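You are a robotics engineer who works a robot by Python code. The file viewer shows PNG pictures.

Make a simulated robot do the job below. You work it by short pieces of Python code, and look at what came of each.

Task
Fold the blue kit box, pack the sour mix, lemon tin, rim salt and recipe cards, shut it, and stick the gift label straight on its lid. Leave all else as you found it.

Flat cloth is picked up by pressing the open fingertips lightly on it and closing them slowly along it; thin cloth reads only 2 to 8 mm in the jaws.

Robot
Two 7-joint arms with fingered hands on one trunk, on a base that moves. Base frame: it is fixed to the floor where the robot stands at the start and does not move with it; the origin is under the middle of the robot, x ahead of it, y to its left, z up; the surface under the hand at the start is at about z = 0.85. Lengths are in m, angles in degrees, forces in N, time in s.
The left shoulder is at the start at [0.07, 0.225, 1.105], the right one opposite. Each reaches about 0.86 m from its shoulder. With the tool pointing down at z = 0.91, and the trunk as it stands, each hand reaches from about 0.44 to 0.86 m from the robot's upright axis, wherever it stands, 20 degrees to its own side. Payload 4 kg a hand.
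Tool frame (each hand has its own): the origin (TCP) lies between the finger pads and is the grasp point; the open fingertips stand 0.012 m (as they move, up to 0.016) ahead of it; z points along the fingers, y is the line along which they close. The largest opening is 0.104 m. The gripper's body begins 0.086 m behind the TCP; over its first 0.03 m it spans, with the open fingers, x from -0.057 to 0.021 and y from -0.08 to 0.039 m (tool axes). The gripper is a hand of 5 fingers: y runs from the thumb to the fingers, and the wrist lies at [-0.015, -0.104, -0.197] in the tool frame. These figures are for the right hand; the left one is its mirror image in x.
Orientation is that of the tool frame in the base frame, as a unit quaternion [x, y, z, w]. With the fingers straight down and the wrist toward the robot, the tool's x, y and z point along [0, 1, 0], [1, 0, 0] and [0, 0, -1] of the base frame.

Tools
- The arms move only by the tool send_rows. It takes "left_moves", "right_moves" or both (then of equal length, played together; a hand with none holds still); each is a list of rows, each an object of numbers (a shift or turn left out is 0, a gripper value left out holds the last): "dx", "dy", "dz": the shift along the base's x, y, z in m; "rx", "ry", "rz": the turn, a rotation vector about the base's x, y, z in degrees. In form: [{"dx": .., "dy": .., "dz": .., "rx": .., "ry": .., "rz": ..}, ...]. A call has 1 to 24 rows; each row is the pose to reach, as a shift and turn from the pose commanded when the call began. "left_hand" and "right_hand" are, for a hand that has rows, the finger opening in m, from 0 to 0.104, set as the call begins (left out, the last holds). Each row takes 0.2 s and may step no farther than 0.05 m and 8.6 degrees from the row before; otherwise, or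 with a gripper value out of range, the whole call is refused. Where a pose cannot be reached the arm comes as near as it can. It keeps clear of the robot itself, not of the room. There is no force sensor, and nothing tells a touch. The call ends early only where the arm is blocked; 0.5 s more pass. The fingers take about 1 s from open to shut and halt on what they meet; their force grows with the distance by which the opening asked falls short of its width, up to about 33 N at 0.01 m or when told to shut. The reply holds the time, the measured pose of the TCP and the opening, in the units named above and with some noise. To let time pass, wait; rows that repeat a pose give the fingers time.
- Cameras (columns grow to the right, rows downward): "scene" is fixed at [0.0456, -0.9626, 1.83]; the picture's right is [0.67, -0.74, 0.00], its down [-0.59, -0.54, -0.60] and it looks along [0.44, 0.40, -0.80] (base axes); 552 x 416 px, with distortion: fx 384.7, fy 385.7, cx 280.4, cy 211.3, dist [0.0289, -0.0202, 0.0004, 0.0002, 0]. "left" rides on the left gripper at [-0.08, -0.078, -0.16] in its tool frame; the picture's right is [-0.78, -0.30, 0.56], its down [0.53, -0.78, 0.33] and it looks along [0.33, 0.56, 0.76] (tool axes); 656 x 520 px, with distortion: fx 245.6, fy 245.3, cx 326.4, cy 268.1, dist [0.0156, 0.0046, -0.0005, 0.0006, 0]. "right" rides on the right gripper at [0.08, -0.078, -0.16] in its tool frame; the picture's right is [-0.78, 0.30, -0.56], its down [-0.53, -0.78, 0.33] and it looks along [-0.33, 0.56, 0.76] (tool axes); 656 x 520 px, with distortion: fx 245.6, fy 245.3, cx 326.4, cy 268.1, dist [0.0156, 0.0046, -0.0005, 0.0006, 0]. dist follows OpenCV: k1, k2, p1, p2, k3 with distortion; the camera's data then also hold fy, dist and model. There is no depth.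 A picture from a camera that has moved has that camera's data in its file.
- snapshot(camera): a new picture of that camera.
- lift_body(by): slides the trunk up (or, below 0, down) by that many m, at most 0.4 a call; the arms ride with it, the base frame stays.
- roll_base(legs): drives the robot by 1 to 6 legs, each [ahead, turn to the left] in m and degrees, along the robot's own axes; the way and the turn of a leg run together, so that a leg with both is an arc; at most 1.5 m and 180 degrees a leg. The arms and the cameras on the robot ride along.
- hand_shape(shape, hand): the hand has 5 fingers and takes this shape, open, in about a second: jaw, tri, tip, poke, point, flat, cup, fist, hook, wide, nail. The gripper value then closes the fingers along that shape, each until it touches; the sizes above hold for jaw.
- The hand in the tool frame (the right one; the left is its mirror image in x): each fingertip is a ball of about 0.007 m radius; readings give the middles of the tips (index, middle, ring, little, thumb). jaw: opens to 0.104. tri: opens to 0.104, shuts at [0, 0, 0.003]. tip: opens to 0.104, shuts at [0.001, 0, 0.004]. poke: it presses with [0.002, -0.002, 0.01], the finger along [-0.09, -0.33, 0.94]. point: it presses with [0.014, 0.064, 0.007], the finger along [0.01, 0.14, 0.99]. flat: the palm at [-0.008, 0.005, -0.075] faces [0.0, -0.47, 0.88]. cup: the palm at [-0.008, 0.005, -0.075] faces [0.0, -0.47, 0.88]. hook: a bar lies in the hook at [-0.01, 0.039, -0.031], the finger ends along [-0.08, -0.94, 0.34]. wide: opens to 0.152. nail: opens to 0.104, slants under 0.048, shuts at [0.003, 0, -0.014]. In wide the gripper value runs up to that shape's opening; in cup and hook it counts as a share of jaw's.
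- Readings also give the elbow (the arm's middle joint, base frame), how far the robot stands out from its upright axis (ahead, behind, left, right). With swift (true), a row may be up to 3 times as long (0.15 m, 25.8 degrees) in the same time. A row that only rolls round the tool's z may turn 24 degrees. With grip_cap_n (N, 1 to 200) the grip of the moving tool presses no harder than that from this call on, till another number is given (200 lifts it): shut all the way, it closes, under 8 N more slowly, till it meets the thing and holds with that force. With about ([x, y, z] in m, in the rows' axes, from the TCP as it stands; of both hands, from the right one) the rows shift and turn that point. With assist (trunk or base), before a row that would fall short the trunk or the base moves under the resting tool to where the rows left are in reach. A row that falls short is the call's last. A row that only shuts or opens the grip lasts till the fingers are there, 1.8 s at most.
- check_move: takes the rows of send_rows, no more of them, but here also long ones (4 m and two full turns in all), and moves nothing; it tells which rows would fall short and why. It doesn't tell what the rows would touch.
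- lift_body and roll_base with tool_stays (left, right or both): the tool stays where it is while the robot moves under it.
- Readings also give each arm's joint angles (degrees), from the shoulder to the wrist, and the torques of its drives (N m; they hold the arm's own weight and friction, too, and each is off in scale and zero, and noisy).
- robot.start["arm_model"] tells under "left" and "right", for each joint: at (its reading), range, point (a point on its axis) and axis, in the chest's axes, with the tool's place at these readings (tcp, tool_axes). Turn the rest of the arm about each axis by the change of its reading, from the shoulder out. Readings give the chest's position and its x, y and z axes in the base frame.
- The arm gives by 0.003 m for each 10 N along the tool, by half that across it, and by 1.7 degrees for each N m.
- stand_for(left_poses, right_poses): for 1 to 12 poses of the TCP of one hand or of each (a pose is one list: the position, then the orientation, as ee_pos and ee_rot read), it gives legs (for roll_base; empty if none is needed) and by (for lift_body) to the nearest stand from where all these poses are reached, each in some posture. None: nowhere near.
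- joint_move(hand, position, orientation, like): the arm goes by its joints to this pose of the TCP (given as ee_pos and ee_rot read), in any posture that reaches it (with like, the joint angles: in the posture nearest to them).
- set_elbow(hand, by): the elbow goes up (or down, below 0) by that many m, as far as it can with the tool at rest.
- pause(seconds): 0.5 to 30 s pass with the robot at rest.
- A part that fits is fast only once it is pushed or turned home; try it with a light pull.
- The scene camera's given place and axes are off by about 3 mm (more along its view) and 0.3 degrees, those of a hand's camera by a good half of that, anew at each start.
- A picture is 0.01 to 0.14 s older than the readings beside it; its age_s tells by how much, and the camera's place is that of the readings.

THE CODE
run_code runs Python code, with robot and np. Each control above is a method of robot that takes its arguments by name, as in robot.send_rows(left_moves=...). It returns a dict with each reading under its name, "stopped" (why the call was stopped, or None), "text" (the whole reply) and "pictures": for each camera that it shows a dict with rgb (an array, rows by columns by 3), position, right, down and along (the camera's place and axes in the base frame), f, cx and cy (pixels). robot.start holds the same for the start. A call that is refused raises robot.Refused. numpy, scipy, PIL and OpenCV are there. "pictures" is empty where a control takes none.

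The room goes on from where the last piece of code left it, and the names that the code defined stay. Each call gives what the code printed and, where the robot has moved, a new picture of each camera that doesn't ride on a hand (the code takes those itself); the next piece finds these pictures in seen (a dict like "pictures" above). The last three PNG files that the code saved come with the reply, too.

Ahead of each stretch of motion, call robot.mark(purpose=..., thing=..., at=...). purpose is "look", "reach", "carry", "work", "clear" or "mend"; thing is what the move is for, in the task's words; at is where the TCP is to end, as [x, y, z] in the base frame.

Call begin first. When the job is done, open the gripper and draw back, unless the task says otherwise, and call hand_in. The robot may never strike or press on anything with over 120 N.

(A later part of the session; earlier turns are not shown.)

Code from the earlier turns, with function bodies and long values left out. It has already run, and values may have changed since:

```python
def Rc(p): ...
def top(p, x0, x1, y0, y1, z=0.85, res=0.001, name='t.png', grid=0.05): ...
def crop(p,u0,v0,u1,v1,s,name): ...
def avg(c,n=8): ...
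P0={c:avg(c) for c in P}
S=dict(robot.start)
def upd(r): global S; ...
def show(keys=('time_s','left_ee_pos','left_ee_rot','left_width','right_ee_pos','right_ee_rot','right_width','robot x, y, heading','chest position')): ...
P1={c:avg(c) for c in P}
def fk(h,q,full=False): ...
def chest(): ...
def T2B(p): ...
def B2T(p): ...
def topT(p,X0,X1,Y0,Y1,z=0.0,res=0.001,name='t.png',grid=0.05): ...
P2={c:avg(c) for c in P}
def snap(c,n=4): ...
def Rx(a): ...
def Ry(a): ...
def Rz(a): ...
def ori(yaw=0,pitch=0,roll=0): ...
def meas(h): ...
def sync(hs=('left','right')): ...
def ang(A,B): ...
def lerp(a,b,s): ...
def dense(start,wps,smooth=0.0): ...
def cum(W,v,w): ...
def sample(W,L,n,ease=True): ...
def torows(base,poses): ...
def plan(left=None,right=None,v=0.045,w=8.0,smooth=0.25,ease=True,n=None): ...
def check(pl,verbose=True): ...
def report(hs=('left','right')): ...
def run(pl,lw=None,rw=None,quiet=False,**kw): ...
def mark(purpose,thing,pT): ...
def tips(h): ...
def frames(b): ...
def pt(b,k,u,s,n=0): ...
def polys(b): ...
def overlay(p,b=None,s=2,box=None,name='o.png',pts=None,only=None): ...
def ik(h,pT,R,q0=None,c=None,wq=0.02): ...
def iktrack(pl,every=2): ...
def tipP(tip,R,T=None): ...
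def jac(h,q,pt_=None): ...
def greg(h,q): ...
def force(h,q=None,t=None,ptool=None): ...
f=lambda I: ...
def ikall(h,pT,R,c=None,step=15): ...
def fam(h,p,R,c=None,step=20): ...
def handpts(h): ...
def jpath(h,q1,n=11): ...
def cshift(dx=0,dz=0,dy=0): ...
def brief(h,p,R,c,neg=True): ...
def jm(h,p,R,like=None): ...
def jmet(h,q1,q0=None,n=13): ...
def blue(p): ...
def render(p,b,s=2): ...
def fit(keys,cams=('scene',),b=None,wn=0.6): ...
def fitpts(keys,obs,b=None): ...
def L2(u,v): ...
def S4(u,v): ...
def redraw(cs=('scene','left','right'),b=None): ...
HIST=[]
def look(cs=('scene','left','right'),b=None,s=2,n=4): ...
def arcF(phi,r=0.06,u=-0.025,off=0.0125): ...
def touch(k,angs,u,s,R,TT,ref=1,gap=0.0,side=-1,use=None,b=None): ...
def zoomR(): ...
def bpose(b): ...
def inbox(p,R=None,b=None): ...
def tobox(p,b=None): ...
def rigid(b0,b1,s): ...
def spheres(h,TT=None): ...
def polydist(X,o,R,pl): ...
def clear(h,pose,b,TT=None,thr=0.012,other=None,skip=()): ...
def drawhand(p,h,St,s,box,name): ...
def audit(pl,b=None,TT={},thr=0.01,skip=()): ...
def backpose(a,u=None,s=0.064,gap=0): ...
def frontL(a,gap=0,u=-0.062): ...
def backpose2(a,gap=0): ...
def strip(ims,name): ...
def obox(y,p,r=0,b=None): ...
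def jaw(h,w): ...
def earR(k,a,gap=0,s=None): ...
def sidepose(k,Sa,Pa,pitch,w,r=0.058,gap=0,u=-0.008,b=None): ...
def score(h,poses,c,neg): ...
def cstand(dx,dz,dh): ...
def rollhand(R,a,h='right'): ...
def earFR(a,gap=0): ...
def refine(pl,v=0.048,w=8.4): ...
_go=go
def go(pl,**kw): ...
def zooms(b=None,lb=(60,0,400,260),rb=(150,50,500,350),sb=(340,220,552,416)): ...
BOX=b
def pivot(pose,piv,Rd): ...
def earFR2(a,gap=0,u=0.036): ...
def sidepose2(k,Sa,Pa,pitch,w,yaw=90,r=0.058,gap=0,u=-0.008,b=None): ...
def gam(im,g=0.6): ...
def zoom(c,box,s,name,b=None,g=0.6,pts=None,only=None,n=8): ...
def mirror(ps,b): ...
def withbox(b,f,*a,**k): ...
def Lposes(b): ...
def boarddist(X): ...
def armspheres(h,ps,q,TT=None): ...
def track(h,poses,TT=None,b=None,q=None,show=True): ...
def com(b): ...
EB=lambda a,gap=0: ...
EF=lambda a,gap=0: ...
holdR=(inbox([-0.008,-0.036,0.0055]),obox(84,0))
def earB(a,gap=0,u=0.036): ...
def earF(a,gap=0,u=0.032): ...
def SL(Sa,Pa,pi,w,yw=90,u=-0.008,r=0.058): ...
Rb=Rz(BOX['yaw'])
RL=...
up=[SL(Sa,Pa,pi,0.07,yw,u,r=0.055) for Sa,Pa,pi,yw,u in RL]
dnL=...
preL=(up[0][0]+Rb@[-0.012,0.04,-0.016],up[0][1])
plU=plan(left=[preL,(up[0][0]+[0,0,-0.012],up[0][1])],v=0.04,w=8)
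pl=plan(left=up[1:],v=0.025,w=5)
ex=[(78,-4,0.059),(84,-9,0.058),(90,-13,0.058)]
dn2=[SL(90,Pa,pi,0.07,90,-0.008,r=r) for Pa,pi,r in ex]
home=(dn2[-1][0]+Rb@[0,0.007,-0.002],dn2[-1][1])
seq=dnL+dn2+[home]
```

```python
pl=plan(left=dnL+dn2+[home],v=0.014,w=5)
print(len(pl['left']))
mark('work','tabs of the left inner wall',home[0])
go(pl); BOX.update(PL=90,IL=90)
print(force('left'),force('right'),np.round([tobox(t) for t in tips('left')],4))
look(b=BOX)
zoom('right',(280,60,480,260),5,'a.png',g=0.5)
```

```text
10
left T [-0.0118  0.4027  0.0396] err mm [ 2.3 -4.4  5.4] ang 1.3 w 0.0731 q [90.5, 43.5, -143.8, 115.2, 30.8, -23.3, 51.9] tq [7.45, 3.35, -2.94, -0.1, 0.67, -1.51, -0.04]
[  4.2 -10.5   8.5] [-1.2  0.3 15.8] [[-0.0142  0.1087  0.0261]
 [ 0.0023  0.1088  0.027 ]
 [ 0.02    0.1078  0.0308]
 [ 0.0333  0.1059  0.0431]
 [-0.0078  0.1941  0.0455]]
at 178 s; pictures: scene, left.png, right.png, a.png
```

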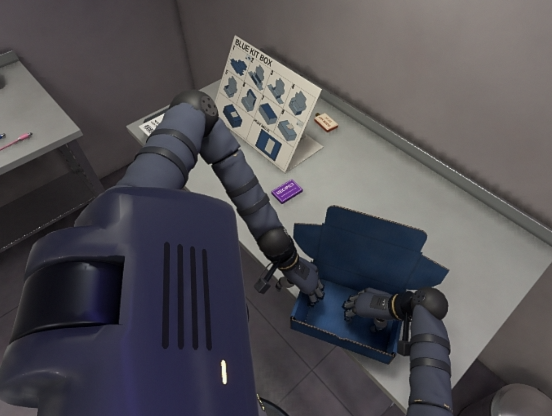

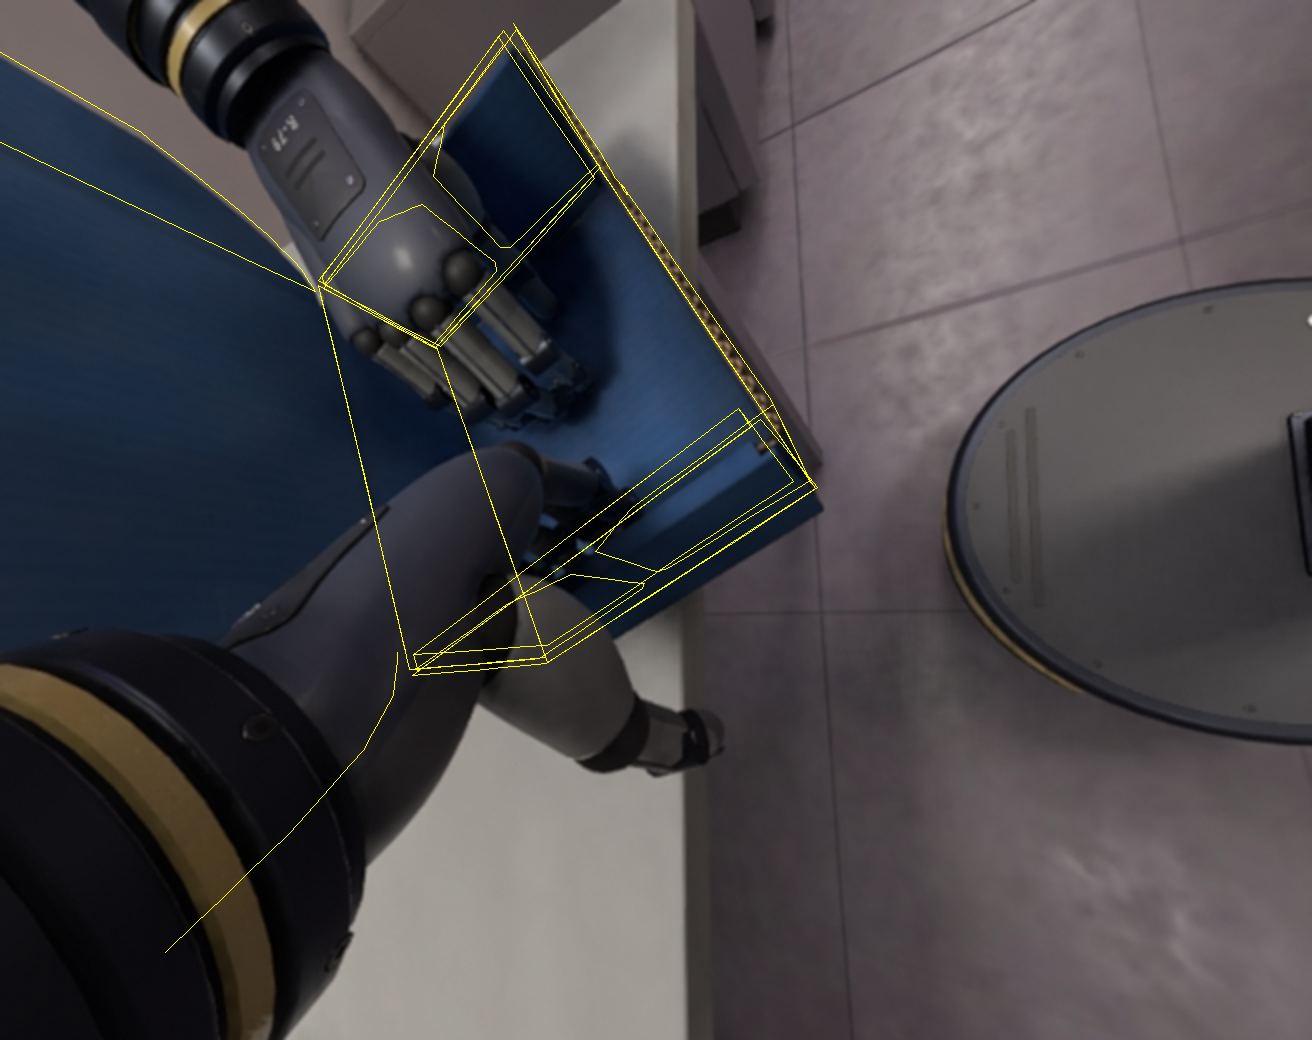

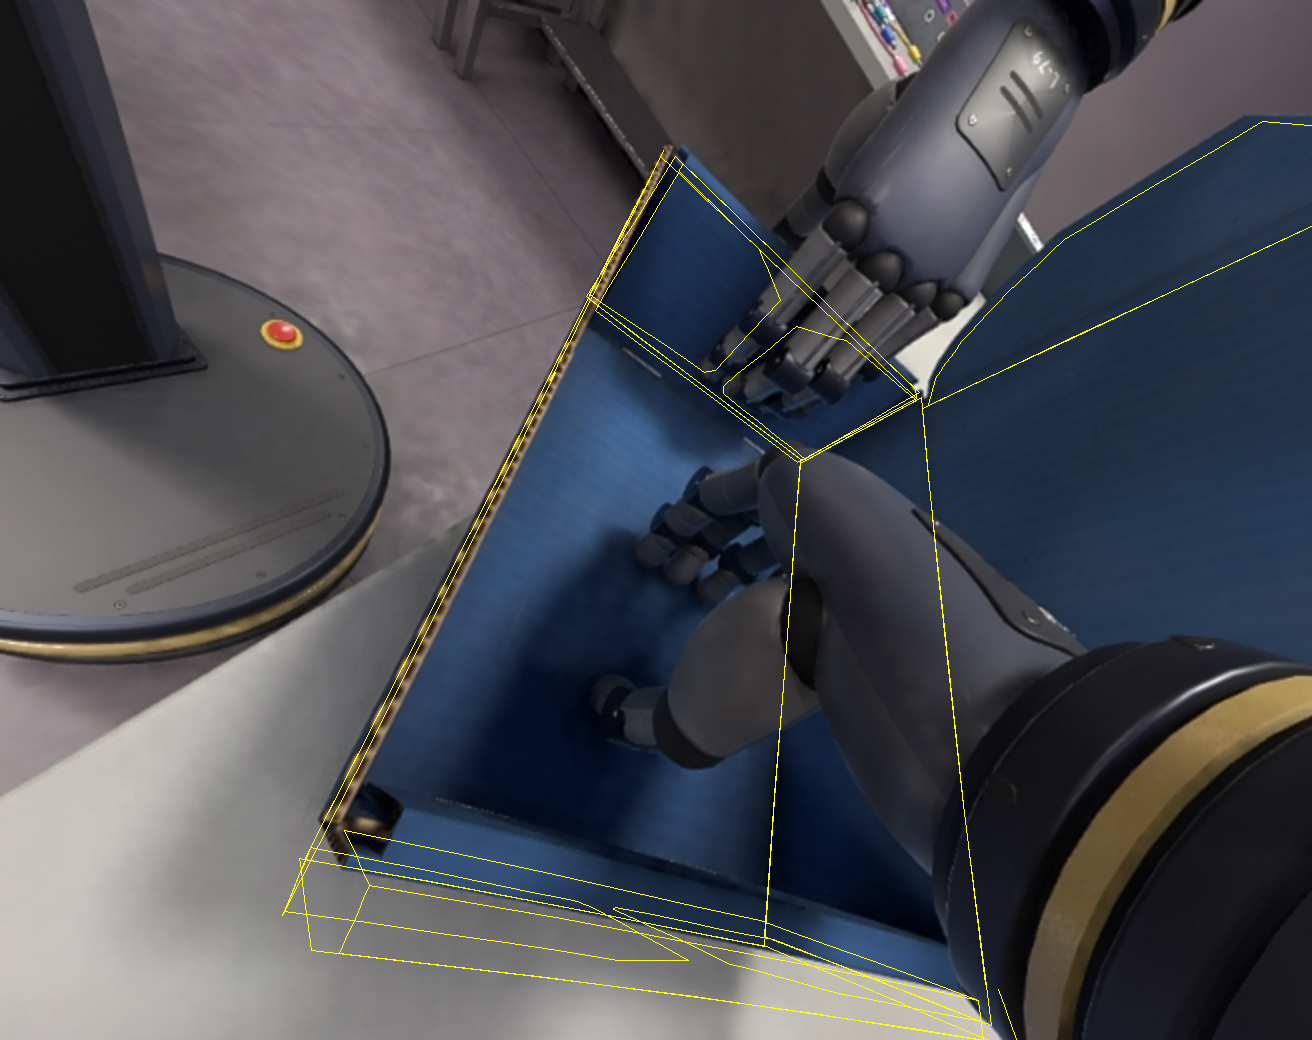

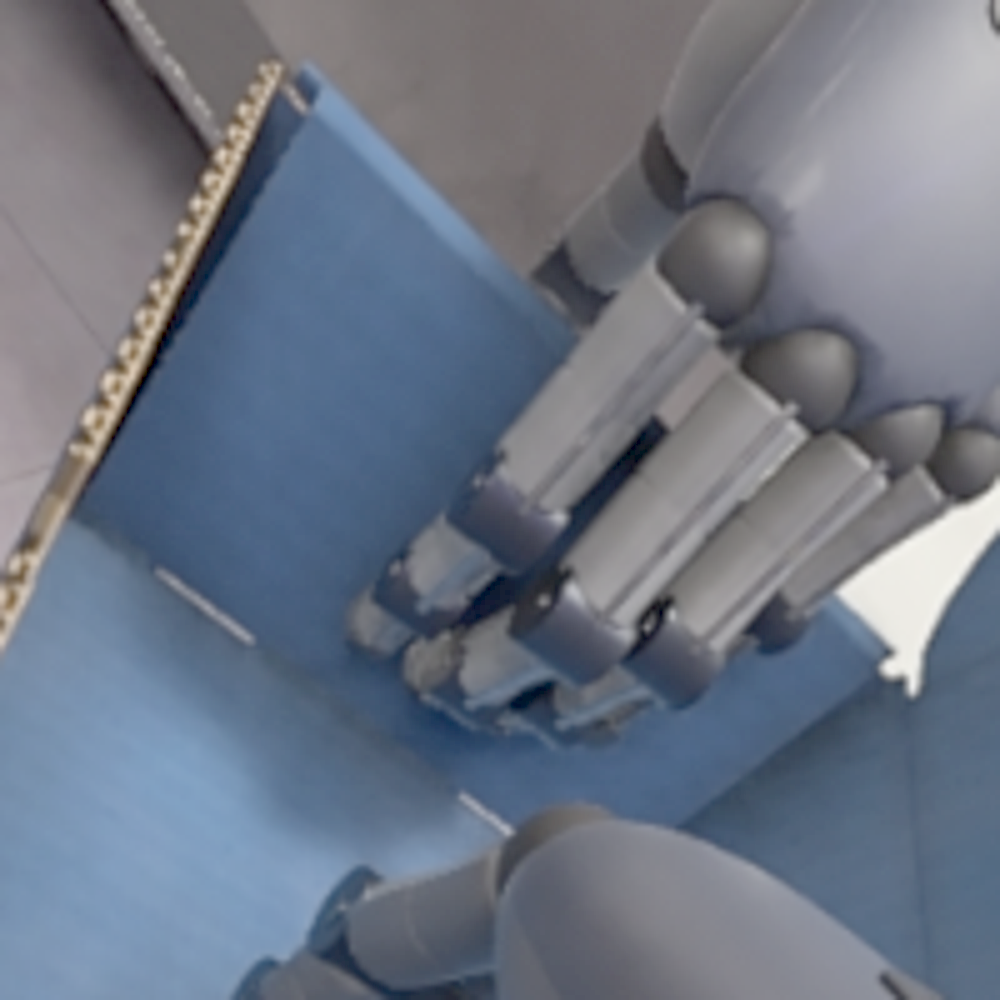

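```python
holdR2=(holdR[0]+[0,0,-0.009],holdR[1])
home2=(home[0]+Rb@[0,0.022,0.001],home[1])
pl={'right':[lerp(holdR,holdR2,0.6),holdR2]+[holdR2]*4,'left':[home,home]+[lerp(home,home2,t) for t in (0.3,0.58,0.82,1)]}
mark('work','tabs of the left inner wall',home2[0])
check(pl,False); _go(pl)
print(force('left'),force('right'),np.round([tobox(t) for t in tips('left')],4),S['right_fingertips'])
look(b=BOX)
zoom('right',(280,60,480,260),5,'a.png',g=0.5)
```

```text
right T [0.0725 0.2419 0.013 ] err mm [-2.6  7.  16.5] ang 1.3 w 0.0695 q [39.0, 5.9, -50.6, 60.5, -109.5, 79.1, 95.7] tq [4.76, 8.08, -0.92, -4.42, -4.13, -0.4, -0.52]
left T [-0.0197  0.4203  0.0409] err mm [ 4.7 -6.3  5.7] ang 1.3 w 0.071 q [88.0, 49.6, -140.6, 116.9, 34.3, -24.7, 43.0] tq [6.59, 5.15, -5.38, -0.24, 1.07, -2.27, -0.11]
[  8.  -15.7   5.4] [-5.7  5.9 30.4] [[-0.0127  0.1293  0.0288]
 [ 0.0034  0.13    0.0281]
 [ 0.0195  0.13    0.0324]
 [ 0.0345  0.1252  0.0443]
 [-0.0066  0.2134  0.0468]] [[0.0054, 0.0405, 0.0043], [-0.0107, 0.0369, 0.0041], [-0.0273, 0.0332, 0.001], [-0.0435, 0.0356, -0.0122], [-0.0013, -0.0468, 0.0023]]
at 180 s; pictures: scene, left.png, right.png, a.png
```

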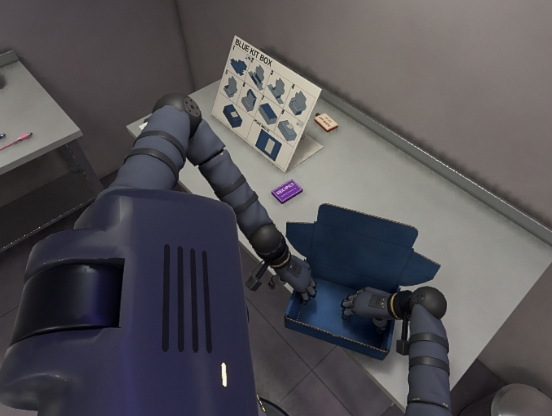

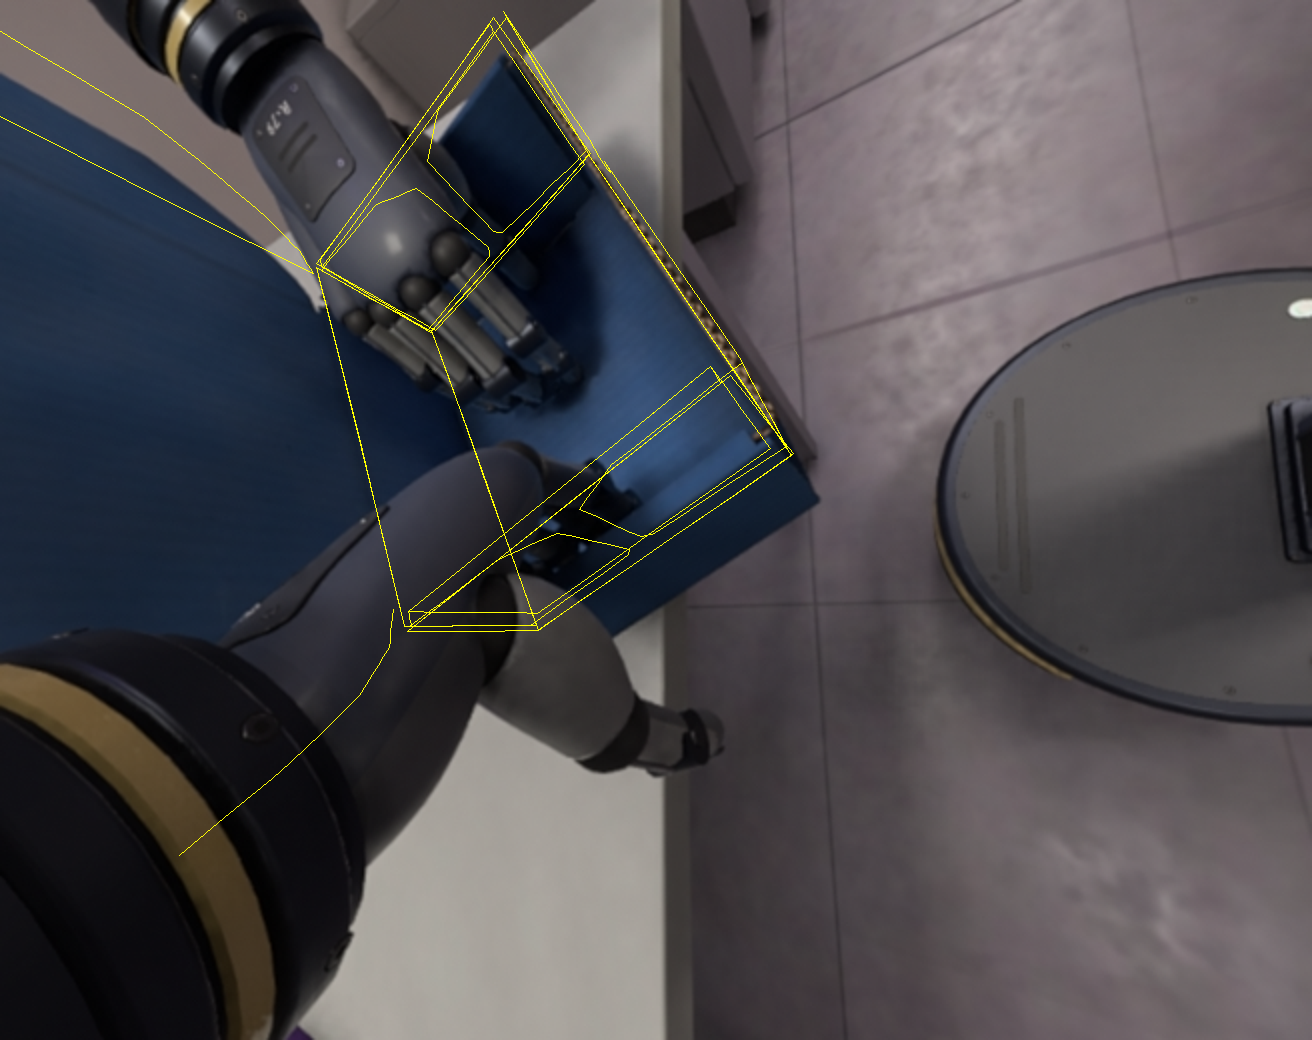

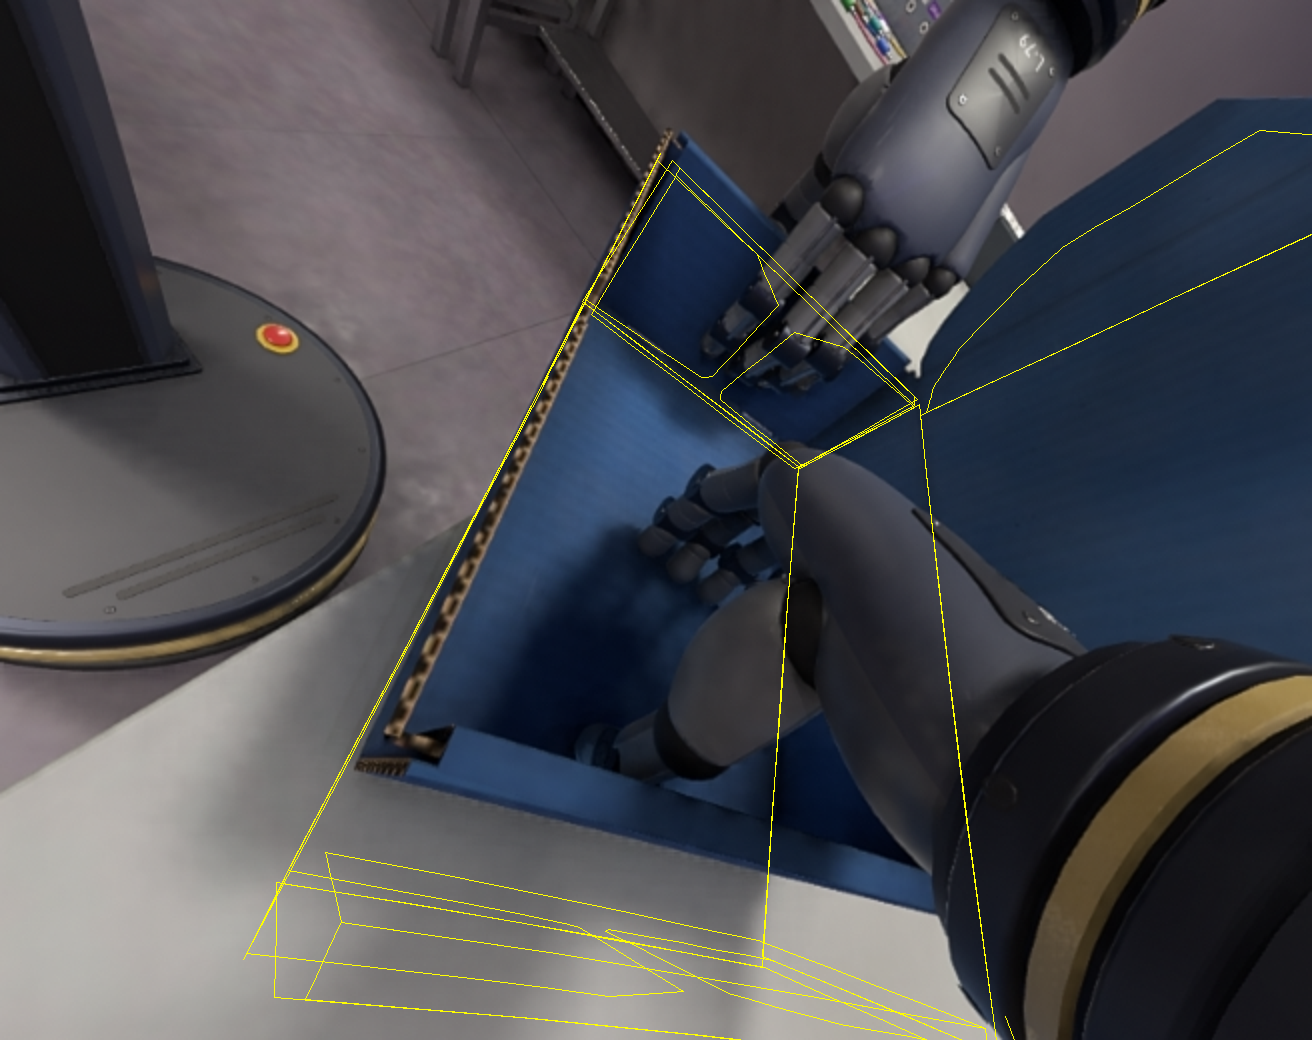

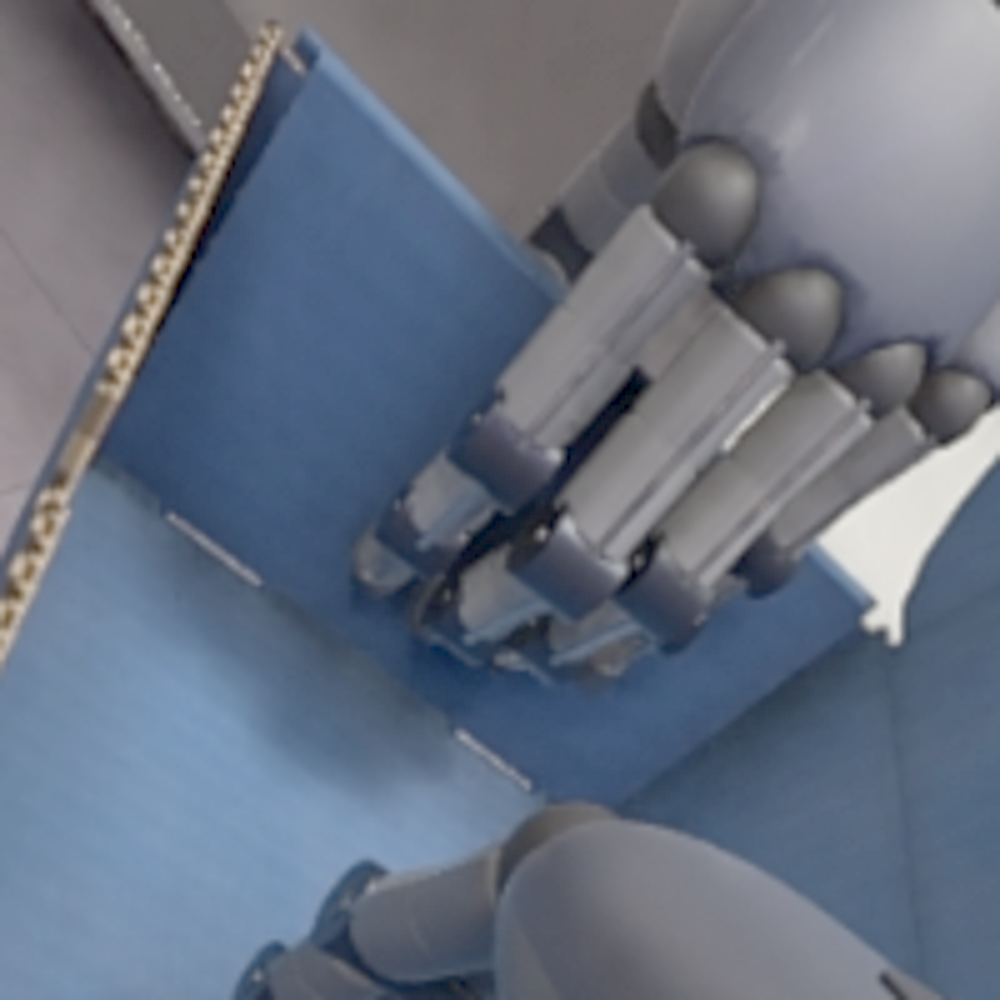

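```python
home3=(home2[0]+Rb@[0,0.021,0.009],home2[1])
pl={'left':[(home2[0]+Rb@[0,0.021*a,0.009*c],home2[1]) for a,c in ((0.2,0.45),(0.47,0.8),(0.75,0.95),(1,1))]}
mark('work','tabs of the left inner wall',home3[0])
check(pl,False); _go(pl)
print(force('left'),force('right'),np.round([tobox(t) for t in tips('left')],4),S['right_fingertips'])
look(b=BOX)
zoom('right',(280,40,480,240),5,'a.png',g=0.5)
```

```text
left T [-0.0325  0.441   0.0461] err mm [ 1.6 -4.2  1.9] ang 0.7 w 0.0723 q [87.5, 55.9, -138.7, 119.7, 39.4, -26.6, 33.7] tq [8.6, 5.8, -2.07, 0.27, 0.7, -2.17, -0.18]
[  6.7 -15.5  -3.7] [-5.1  9.1 29.9] [[-0.0157  0.1544  0.0334]
 [ 0.0015  0.1544  0.0329]
 [ 0.0187  0.153   0.0374]
 [ 0.0328  0.1494  0.0488]
 [-0.0083  0.2376  0.0525]] [[0.0058, 0.0332, 0.0044], [-0.0117, 0.0276, 0.0039], [-0.0273, 0.0332, 0.001], [-0.0435, 0.0356, -0.0122], [0.0006, -0.0246, 0.0019]]
at 181 s; pictures: scene, left.png, right.png, a.png
```

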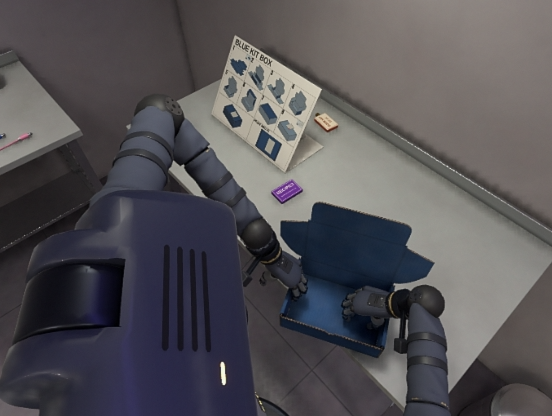

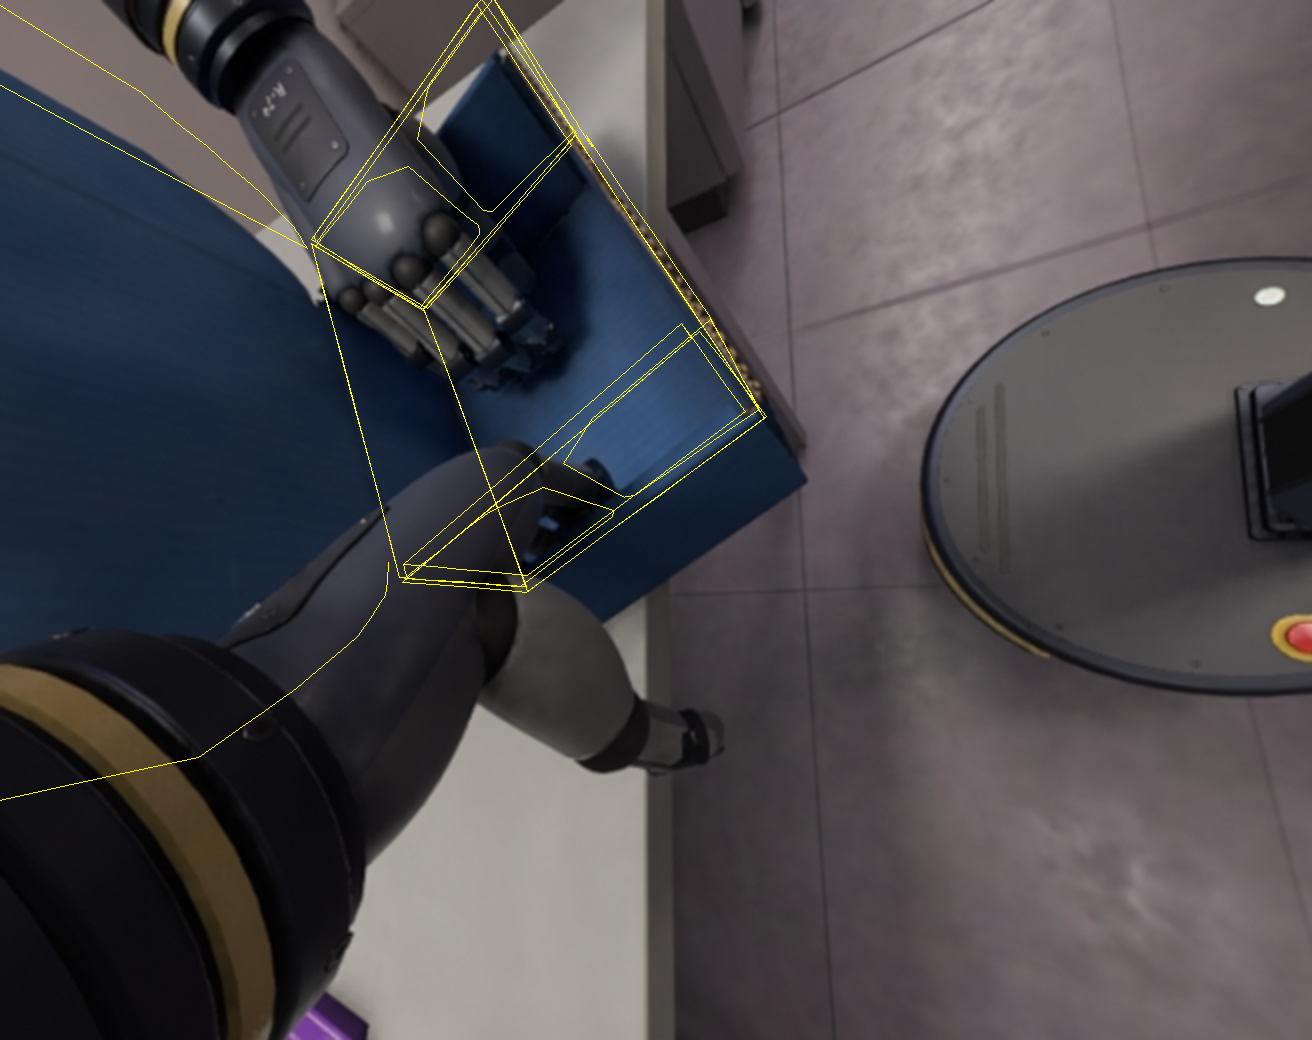

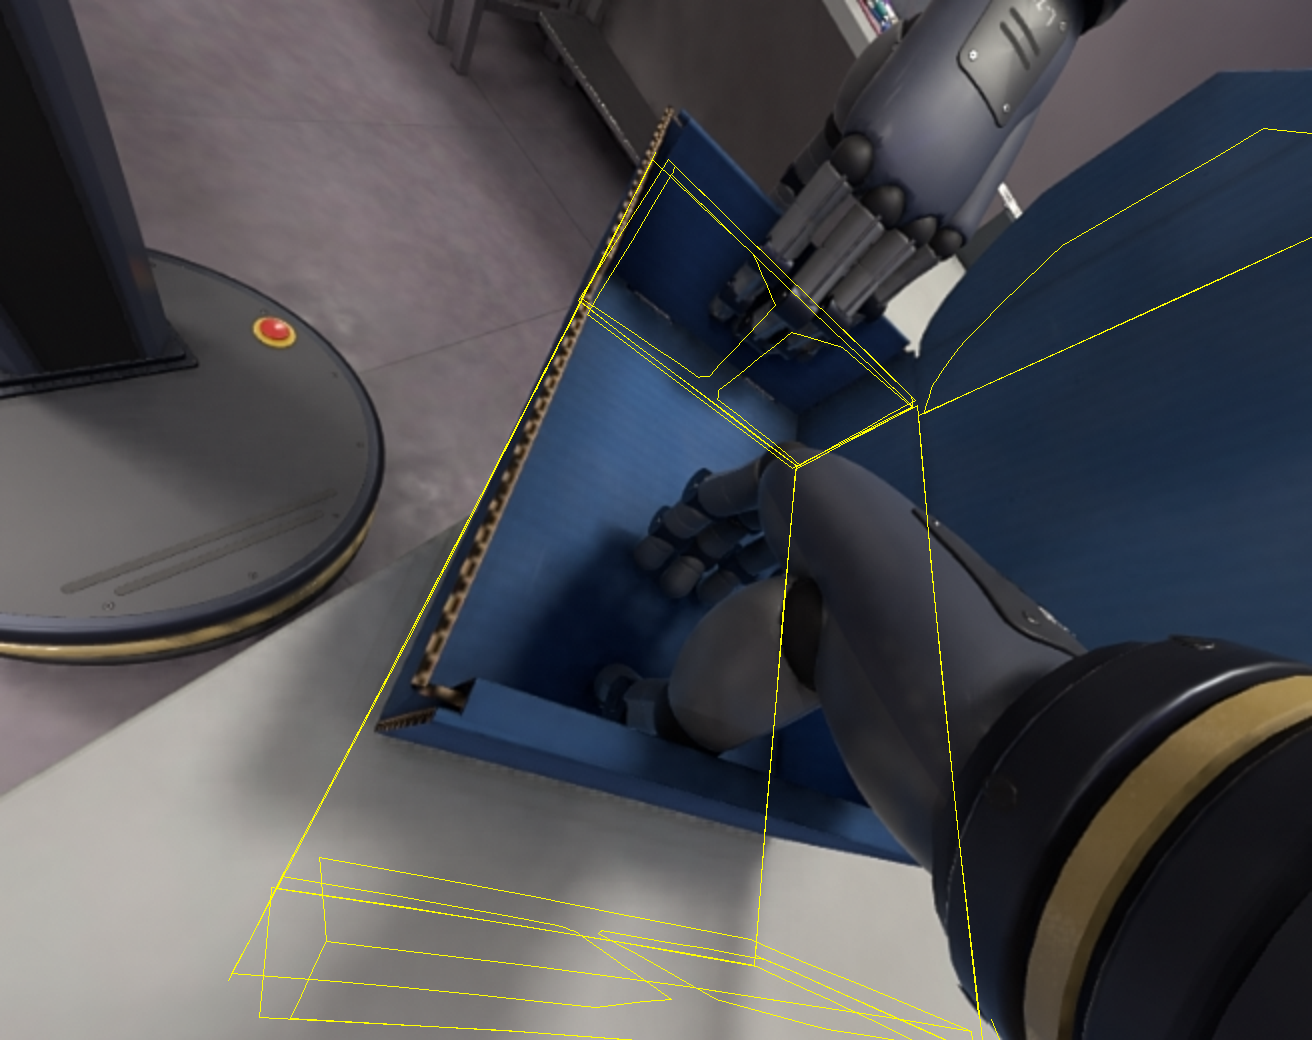

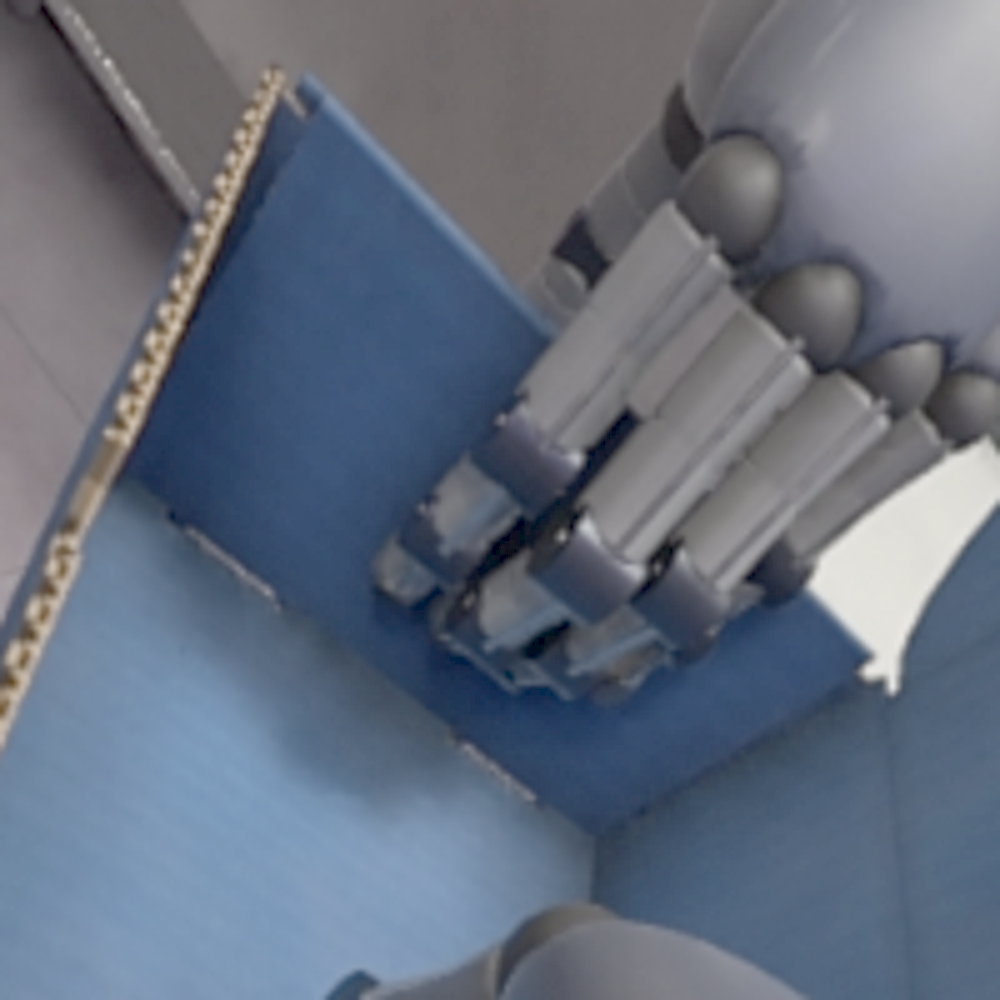

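```python
obs=[('left','SL',-0.0825,0,L2(807,481)),('left','F',-0.1225,0.0785,L2(505,48)),('right','SR',-0.0825,0,L2(375,729)),('right','F',-0.1225,0.0785,L2(420,684)),('right','F',0.1225,0.0785,L2(671,107)),('right','LL',0.129,0.069,L2(1217,73)),('right','B',0.1225,0.0785,L2(915,352)),('left','B',-0.1225,0.0785,L2(318,300))]
b=fitpts(['x','y','yaw','F','L'],obs,dict(BOX,x=0.045,y=0.312,F=90))
print(fit(['x','y','yaw','L'],('scene',),b)['x'])
redraw(b=b); print(com(b))
```

```text
{'x': 0.0489, 'y': 0.3095, 'yaw': 29.2, 'F': 85.0, 'L': -1.9} [ 2.5 -0.5  0.9 -5.   2.9  0.2  0.8  0.   0.8  2.   0.4 -0.1 -1.5 -0.
 -0.1 -2.4]
{'x': 0.0501, 'y': 0.3136, 'yaw': 29.6, 'L': -1.6} 19578
0.0501
(array([0.07273479, 0.32282081, 0.0807076 ]), np.float64(0.21960100000000007))
at 181 s; pictures: scene.png, left.png, right.png
```

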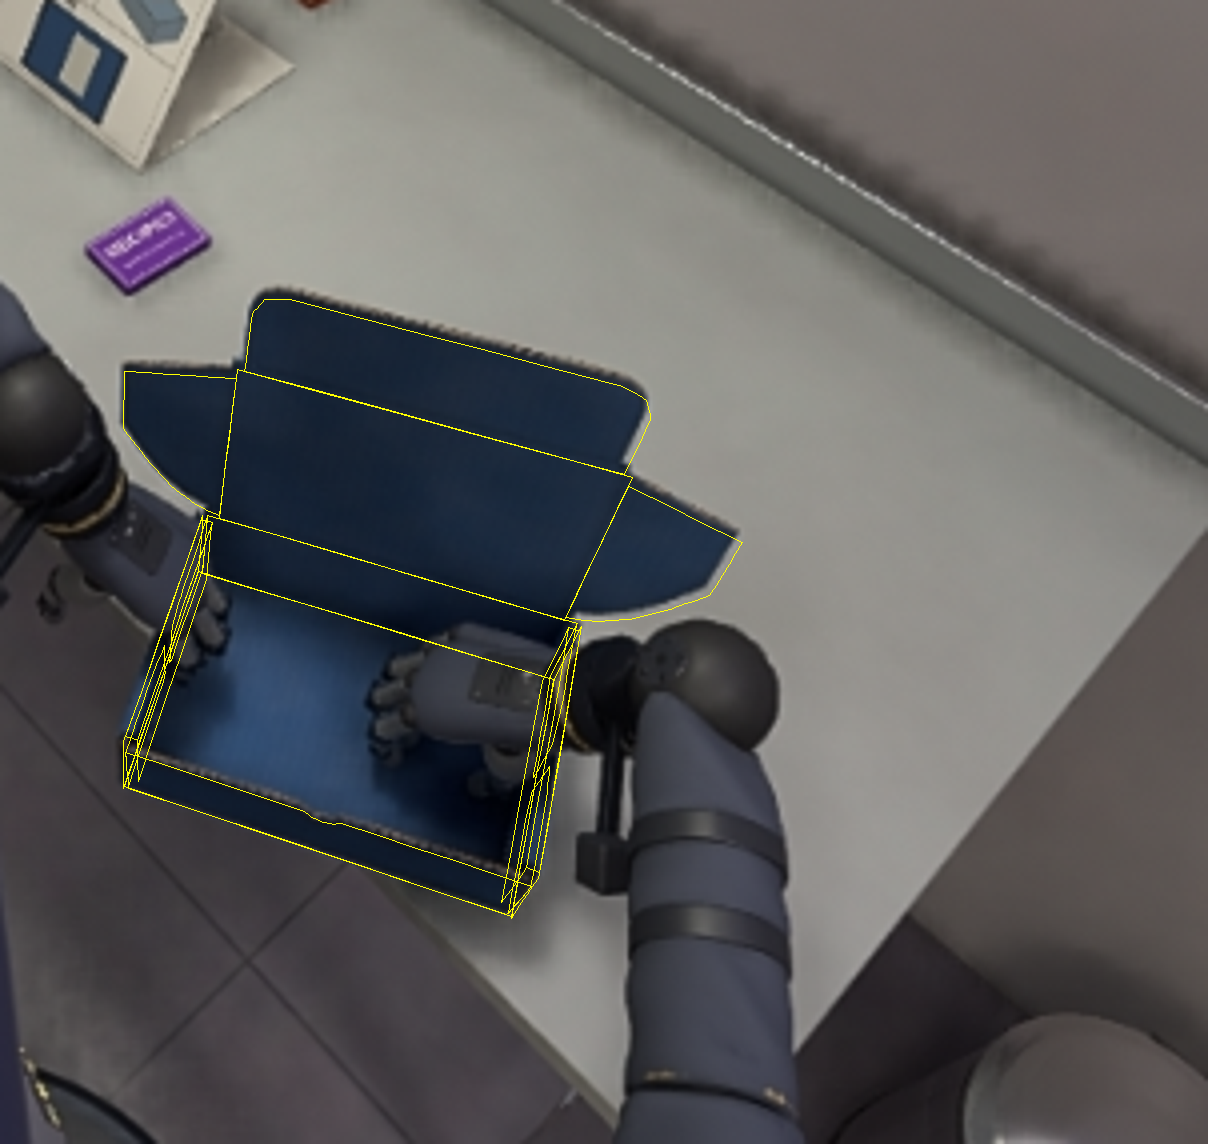

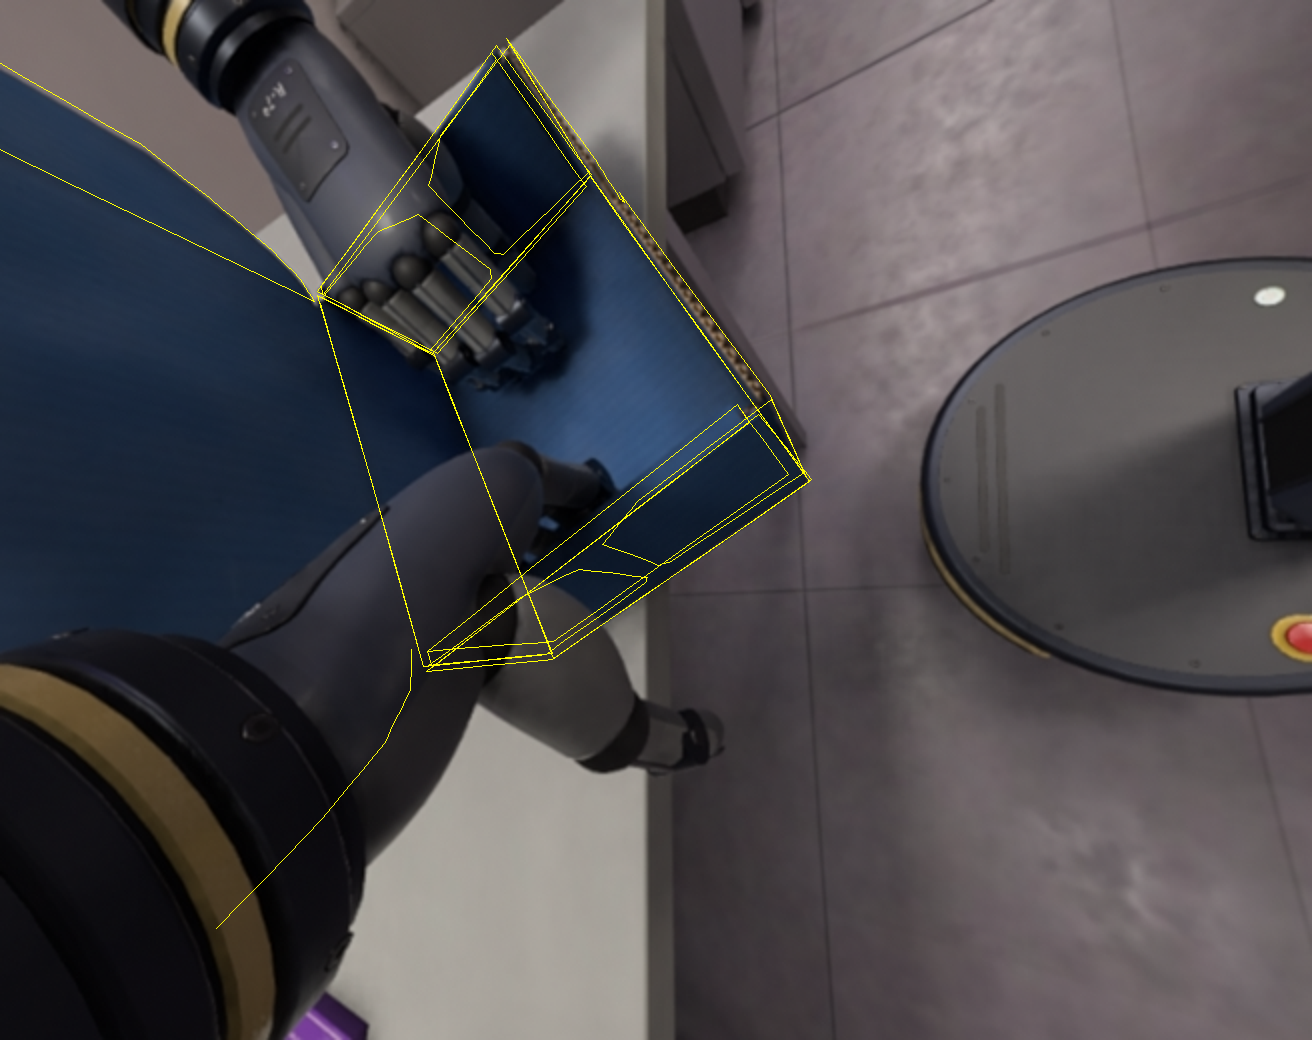

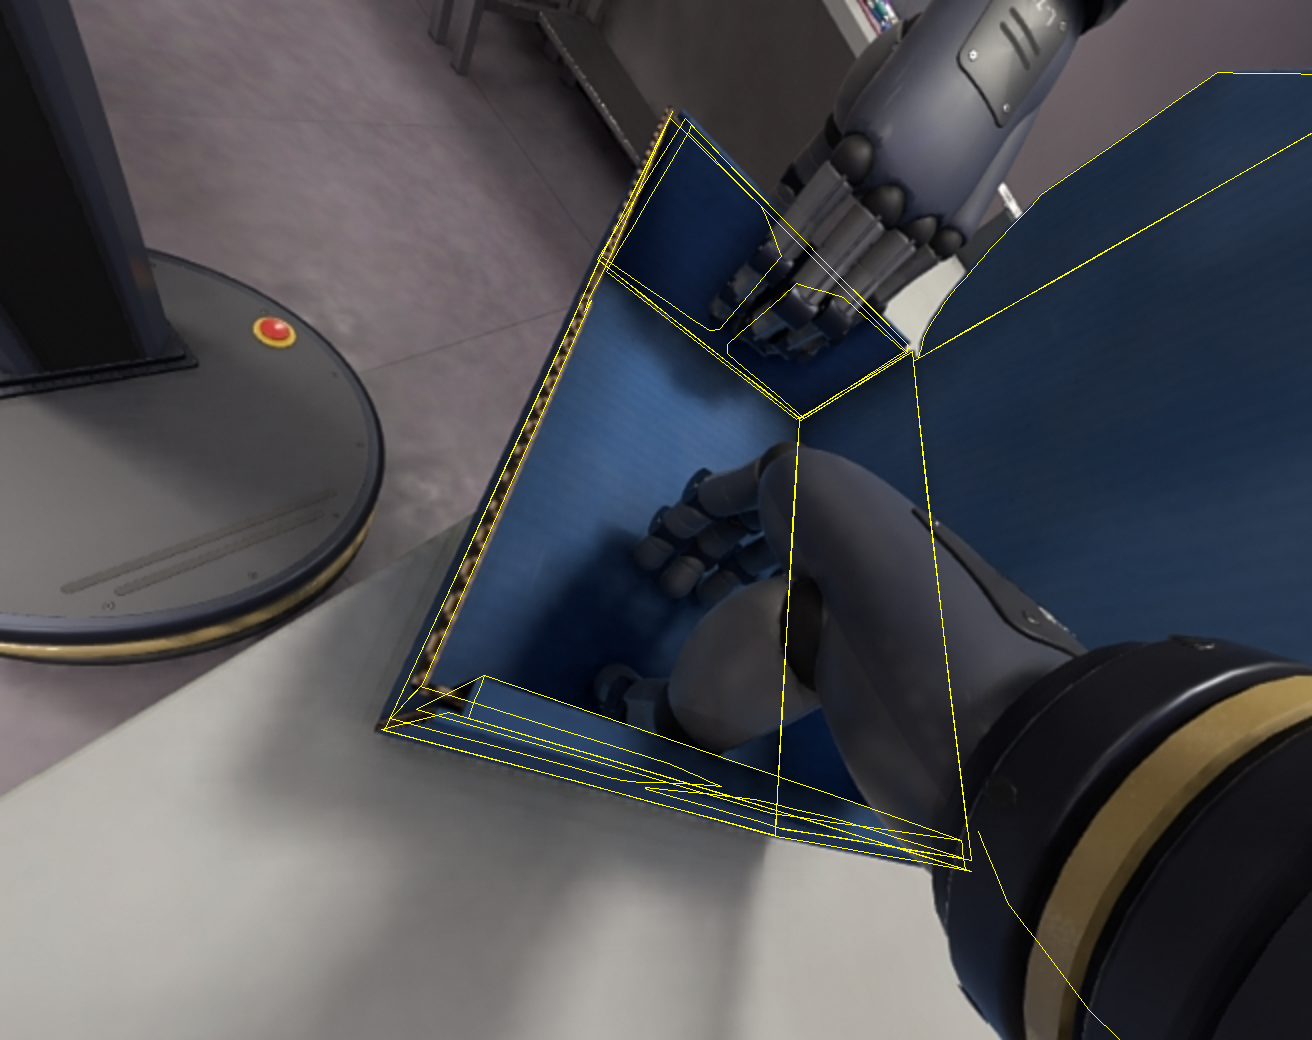

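```python
BOX.update(b)
print(type(P0),list(P0),list(P1),list(P2))
for nm,P in (('P0',P0),('P1',P1),('P2',P2)):
    for c in P:
        try: print(nm,c,np.round(B2T(P[c]['position']),3))
        except Exception as e: print(nm,c,e)
print(len(HIST))
for i,(v,s,bx) in enumerate(HIST): print(i,{c:np.round(B2T(v[c]['position']),2).tolist() for c in v if c!='scene'})
overlay(P0['left'],None,2,None,'a.png'); overlay(P0['right'],None,2,None,'b.png'); overlay(P0['scene'],None,2,None,'c.png')
```

```text
<class 'dict'> ['scene', 'left', 'right'] ['scene', 'left', 'right'] ['scene', 'left', 'right']
P0 scene [-0.328  0.108  0.98 ]
P0 left [-0.033  1.013  0.433]
P0 right [-0.086  0.725  0.417]
P1 scene [-0.328  0.108  0.98 ]
P1 left [-0.538  0.63   0.434]
P1 right [-0.823  0.694  0.417]
P2 scene [-0.328  0.108  0.98 ]
P2 left [0.011 0.168 0.584]
P2 right [-0.063 -0.116  0.568]
43
0 {'left': [0.03, 0.24, 0.17], 'right': [-0.18, 0.06, 0.14]}
1 {'left': [0.03, 0.24, 0.17], 'right': [-0.24, 0.1, 0.12]}
2 {'left': [0.03, 0.24, 0.17], 'right': [-0.14, 0.1, 0.15]}
3 {'left': [0.03, 0.24, 0.17], 'right': [-0.21, 0.07, 0.14]}
4 {'left': [-0.07, 0.14, 0.21], 'right': [-0.17, -0.37, 0.15]}
5 {'left': [-0.03, 0.25, 0.21], 'right': [-0.17, -0.37, 0.15]}
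6 {'left': [0.03, 0.31, 0.22], 'right': [-0.17, -0.37, 0.15]}
7 {'left': [0.14, 0.3, 0.27], 'right': [-0.04, -0.37, 0.08]}
8 {'left': [0.09, 0.26, 0.17], 'right': [0.06, -0.24, -0.07]}
9 {'left': [0.09, 0.27, 0.17], 'right': [0.11, -0.17, 0.16]}
10 {'left': [-0.11, 0.4, 0.12], 'right': [0.16, -0.21, 0.06]}
11 {'left': [-0.05, 0.34, 0.12], 'right': [0.09, -0.12, 0.16]}
12 {'left': [-0.11, 0.4, 0.11], 'right': [0.15, -0.2, 0.09]}
13 {'left': [0.11, 0.28, 0.28], 'right': [0.03, -0.28, 0.14]}
14 {'left': [0.11, 0.28, 0.22], 'right': [-0.1, -0.01, 0.17]}
15 {'left': [0.11, 0.28, 0.22], 'right': [-0.3, 0.09, 0.13]}
16 {'left': [0.11, 0.28, 0.22], 'right': [-0.12, -0.06, 0.15]}
17 {'left': [0.11, 0.28, 0.22], 'right': [-0.12, -0.06, 0.15]}
18 {'left': [0.04, 0.27, 0.2], 'right': [-0.22, -0.06, 0.12]}
19 {'left': [0.04, 0.27, 0.2], 'right': [-0.11, -0.11, 0.13]}
20 {'left': [0.04, 0.27, 0.2], 'right': [0.0, -0.13, 0.13]}
21 {'left': [0.04, 0.27, 0.2], 'right': [-0.16, -0.21, 0.07]}
22 {'left': [0.04, 0.27, 0.2], 'right': [-0.03, -0.13, 0.17]}
23 {'left': [0.04, 0.27, 0.2], 'right': [0.01, -0.05, 0.18]}
24 {'left': [0.04, 0.27, 0.2], 'right': [0.02, -0.0, 0.2]}
25 {'left': [0.04, 0.27, 0.2], 'right': [0.02, -0.0, 0.19]}
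26 {'left': [0.04, 0.27, 0.2], 'right': [0.02, -0.01, 0.19]}
27 {'left': [0.04, 0.27, 0.2], 'right': [0.02, -0.01, 0.19]}
28 {'left': [0.04, 0.27, 0.2], 'right': [0.02, -0.02, 0.18]}
29 {'left': [0.04, 0.27, 0.2], 'right': [0.02, -0.02, 0.18]}
30 {'left': [-0.01, 0.78, 0.21], 'right': [0.07, 0.05, 0.18]}
31 {'left': [-0.01, 0.78, 0.21], 'right': [0.09, 0.04, 0.18]}
32 {'left': [-0.01, 0.78, 0.21], 'right': [0.09, 0.04, 0.19]}
33 {'left': [-0.01, 0.78, 0.28], 'right': [0.09, 0.04, 0.26]}
34 {'left': [0.01, 0.71, 0.13], 'right': [0.03, 0.13, 0.18]}
35 {'left': [-0.11, 0.43, 0.22], 'right': [0.03, 0.13, 0.17]}
36 {'left': [-0.35, 0.42, 0.16], 'right': [0.03, 0.13, 0.18]}
37 {'left': [-0.14, 0.5, 0.18], 'right': [0.03, 0.13, 0.17]}
38 {'left': [-0.33, 0.61, 0.1], 'right': [0.03, 0.13, 0.17]}
39 {'left': [-0.14, 0.41, 0.2], 'right': [0.03, 0.13, 0.18]}
40 {'left': [-0.1, 0.4, 0.21], 'right': [0.03, 0.13, 0.17]}
41 {'left': [-0.11, 0.42, 0.21], 'right': [0.03, 0.14, 0.17]}
42 {'left': [-0.12, 0.44, 0.22], 'right': [0.03, 0.14, 0.17]}
at 181 s; pictures: a.png, b.png, c.png
```

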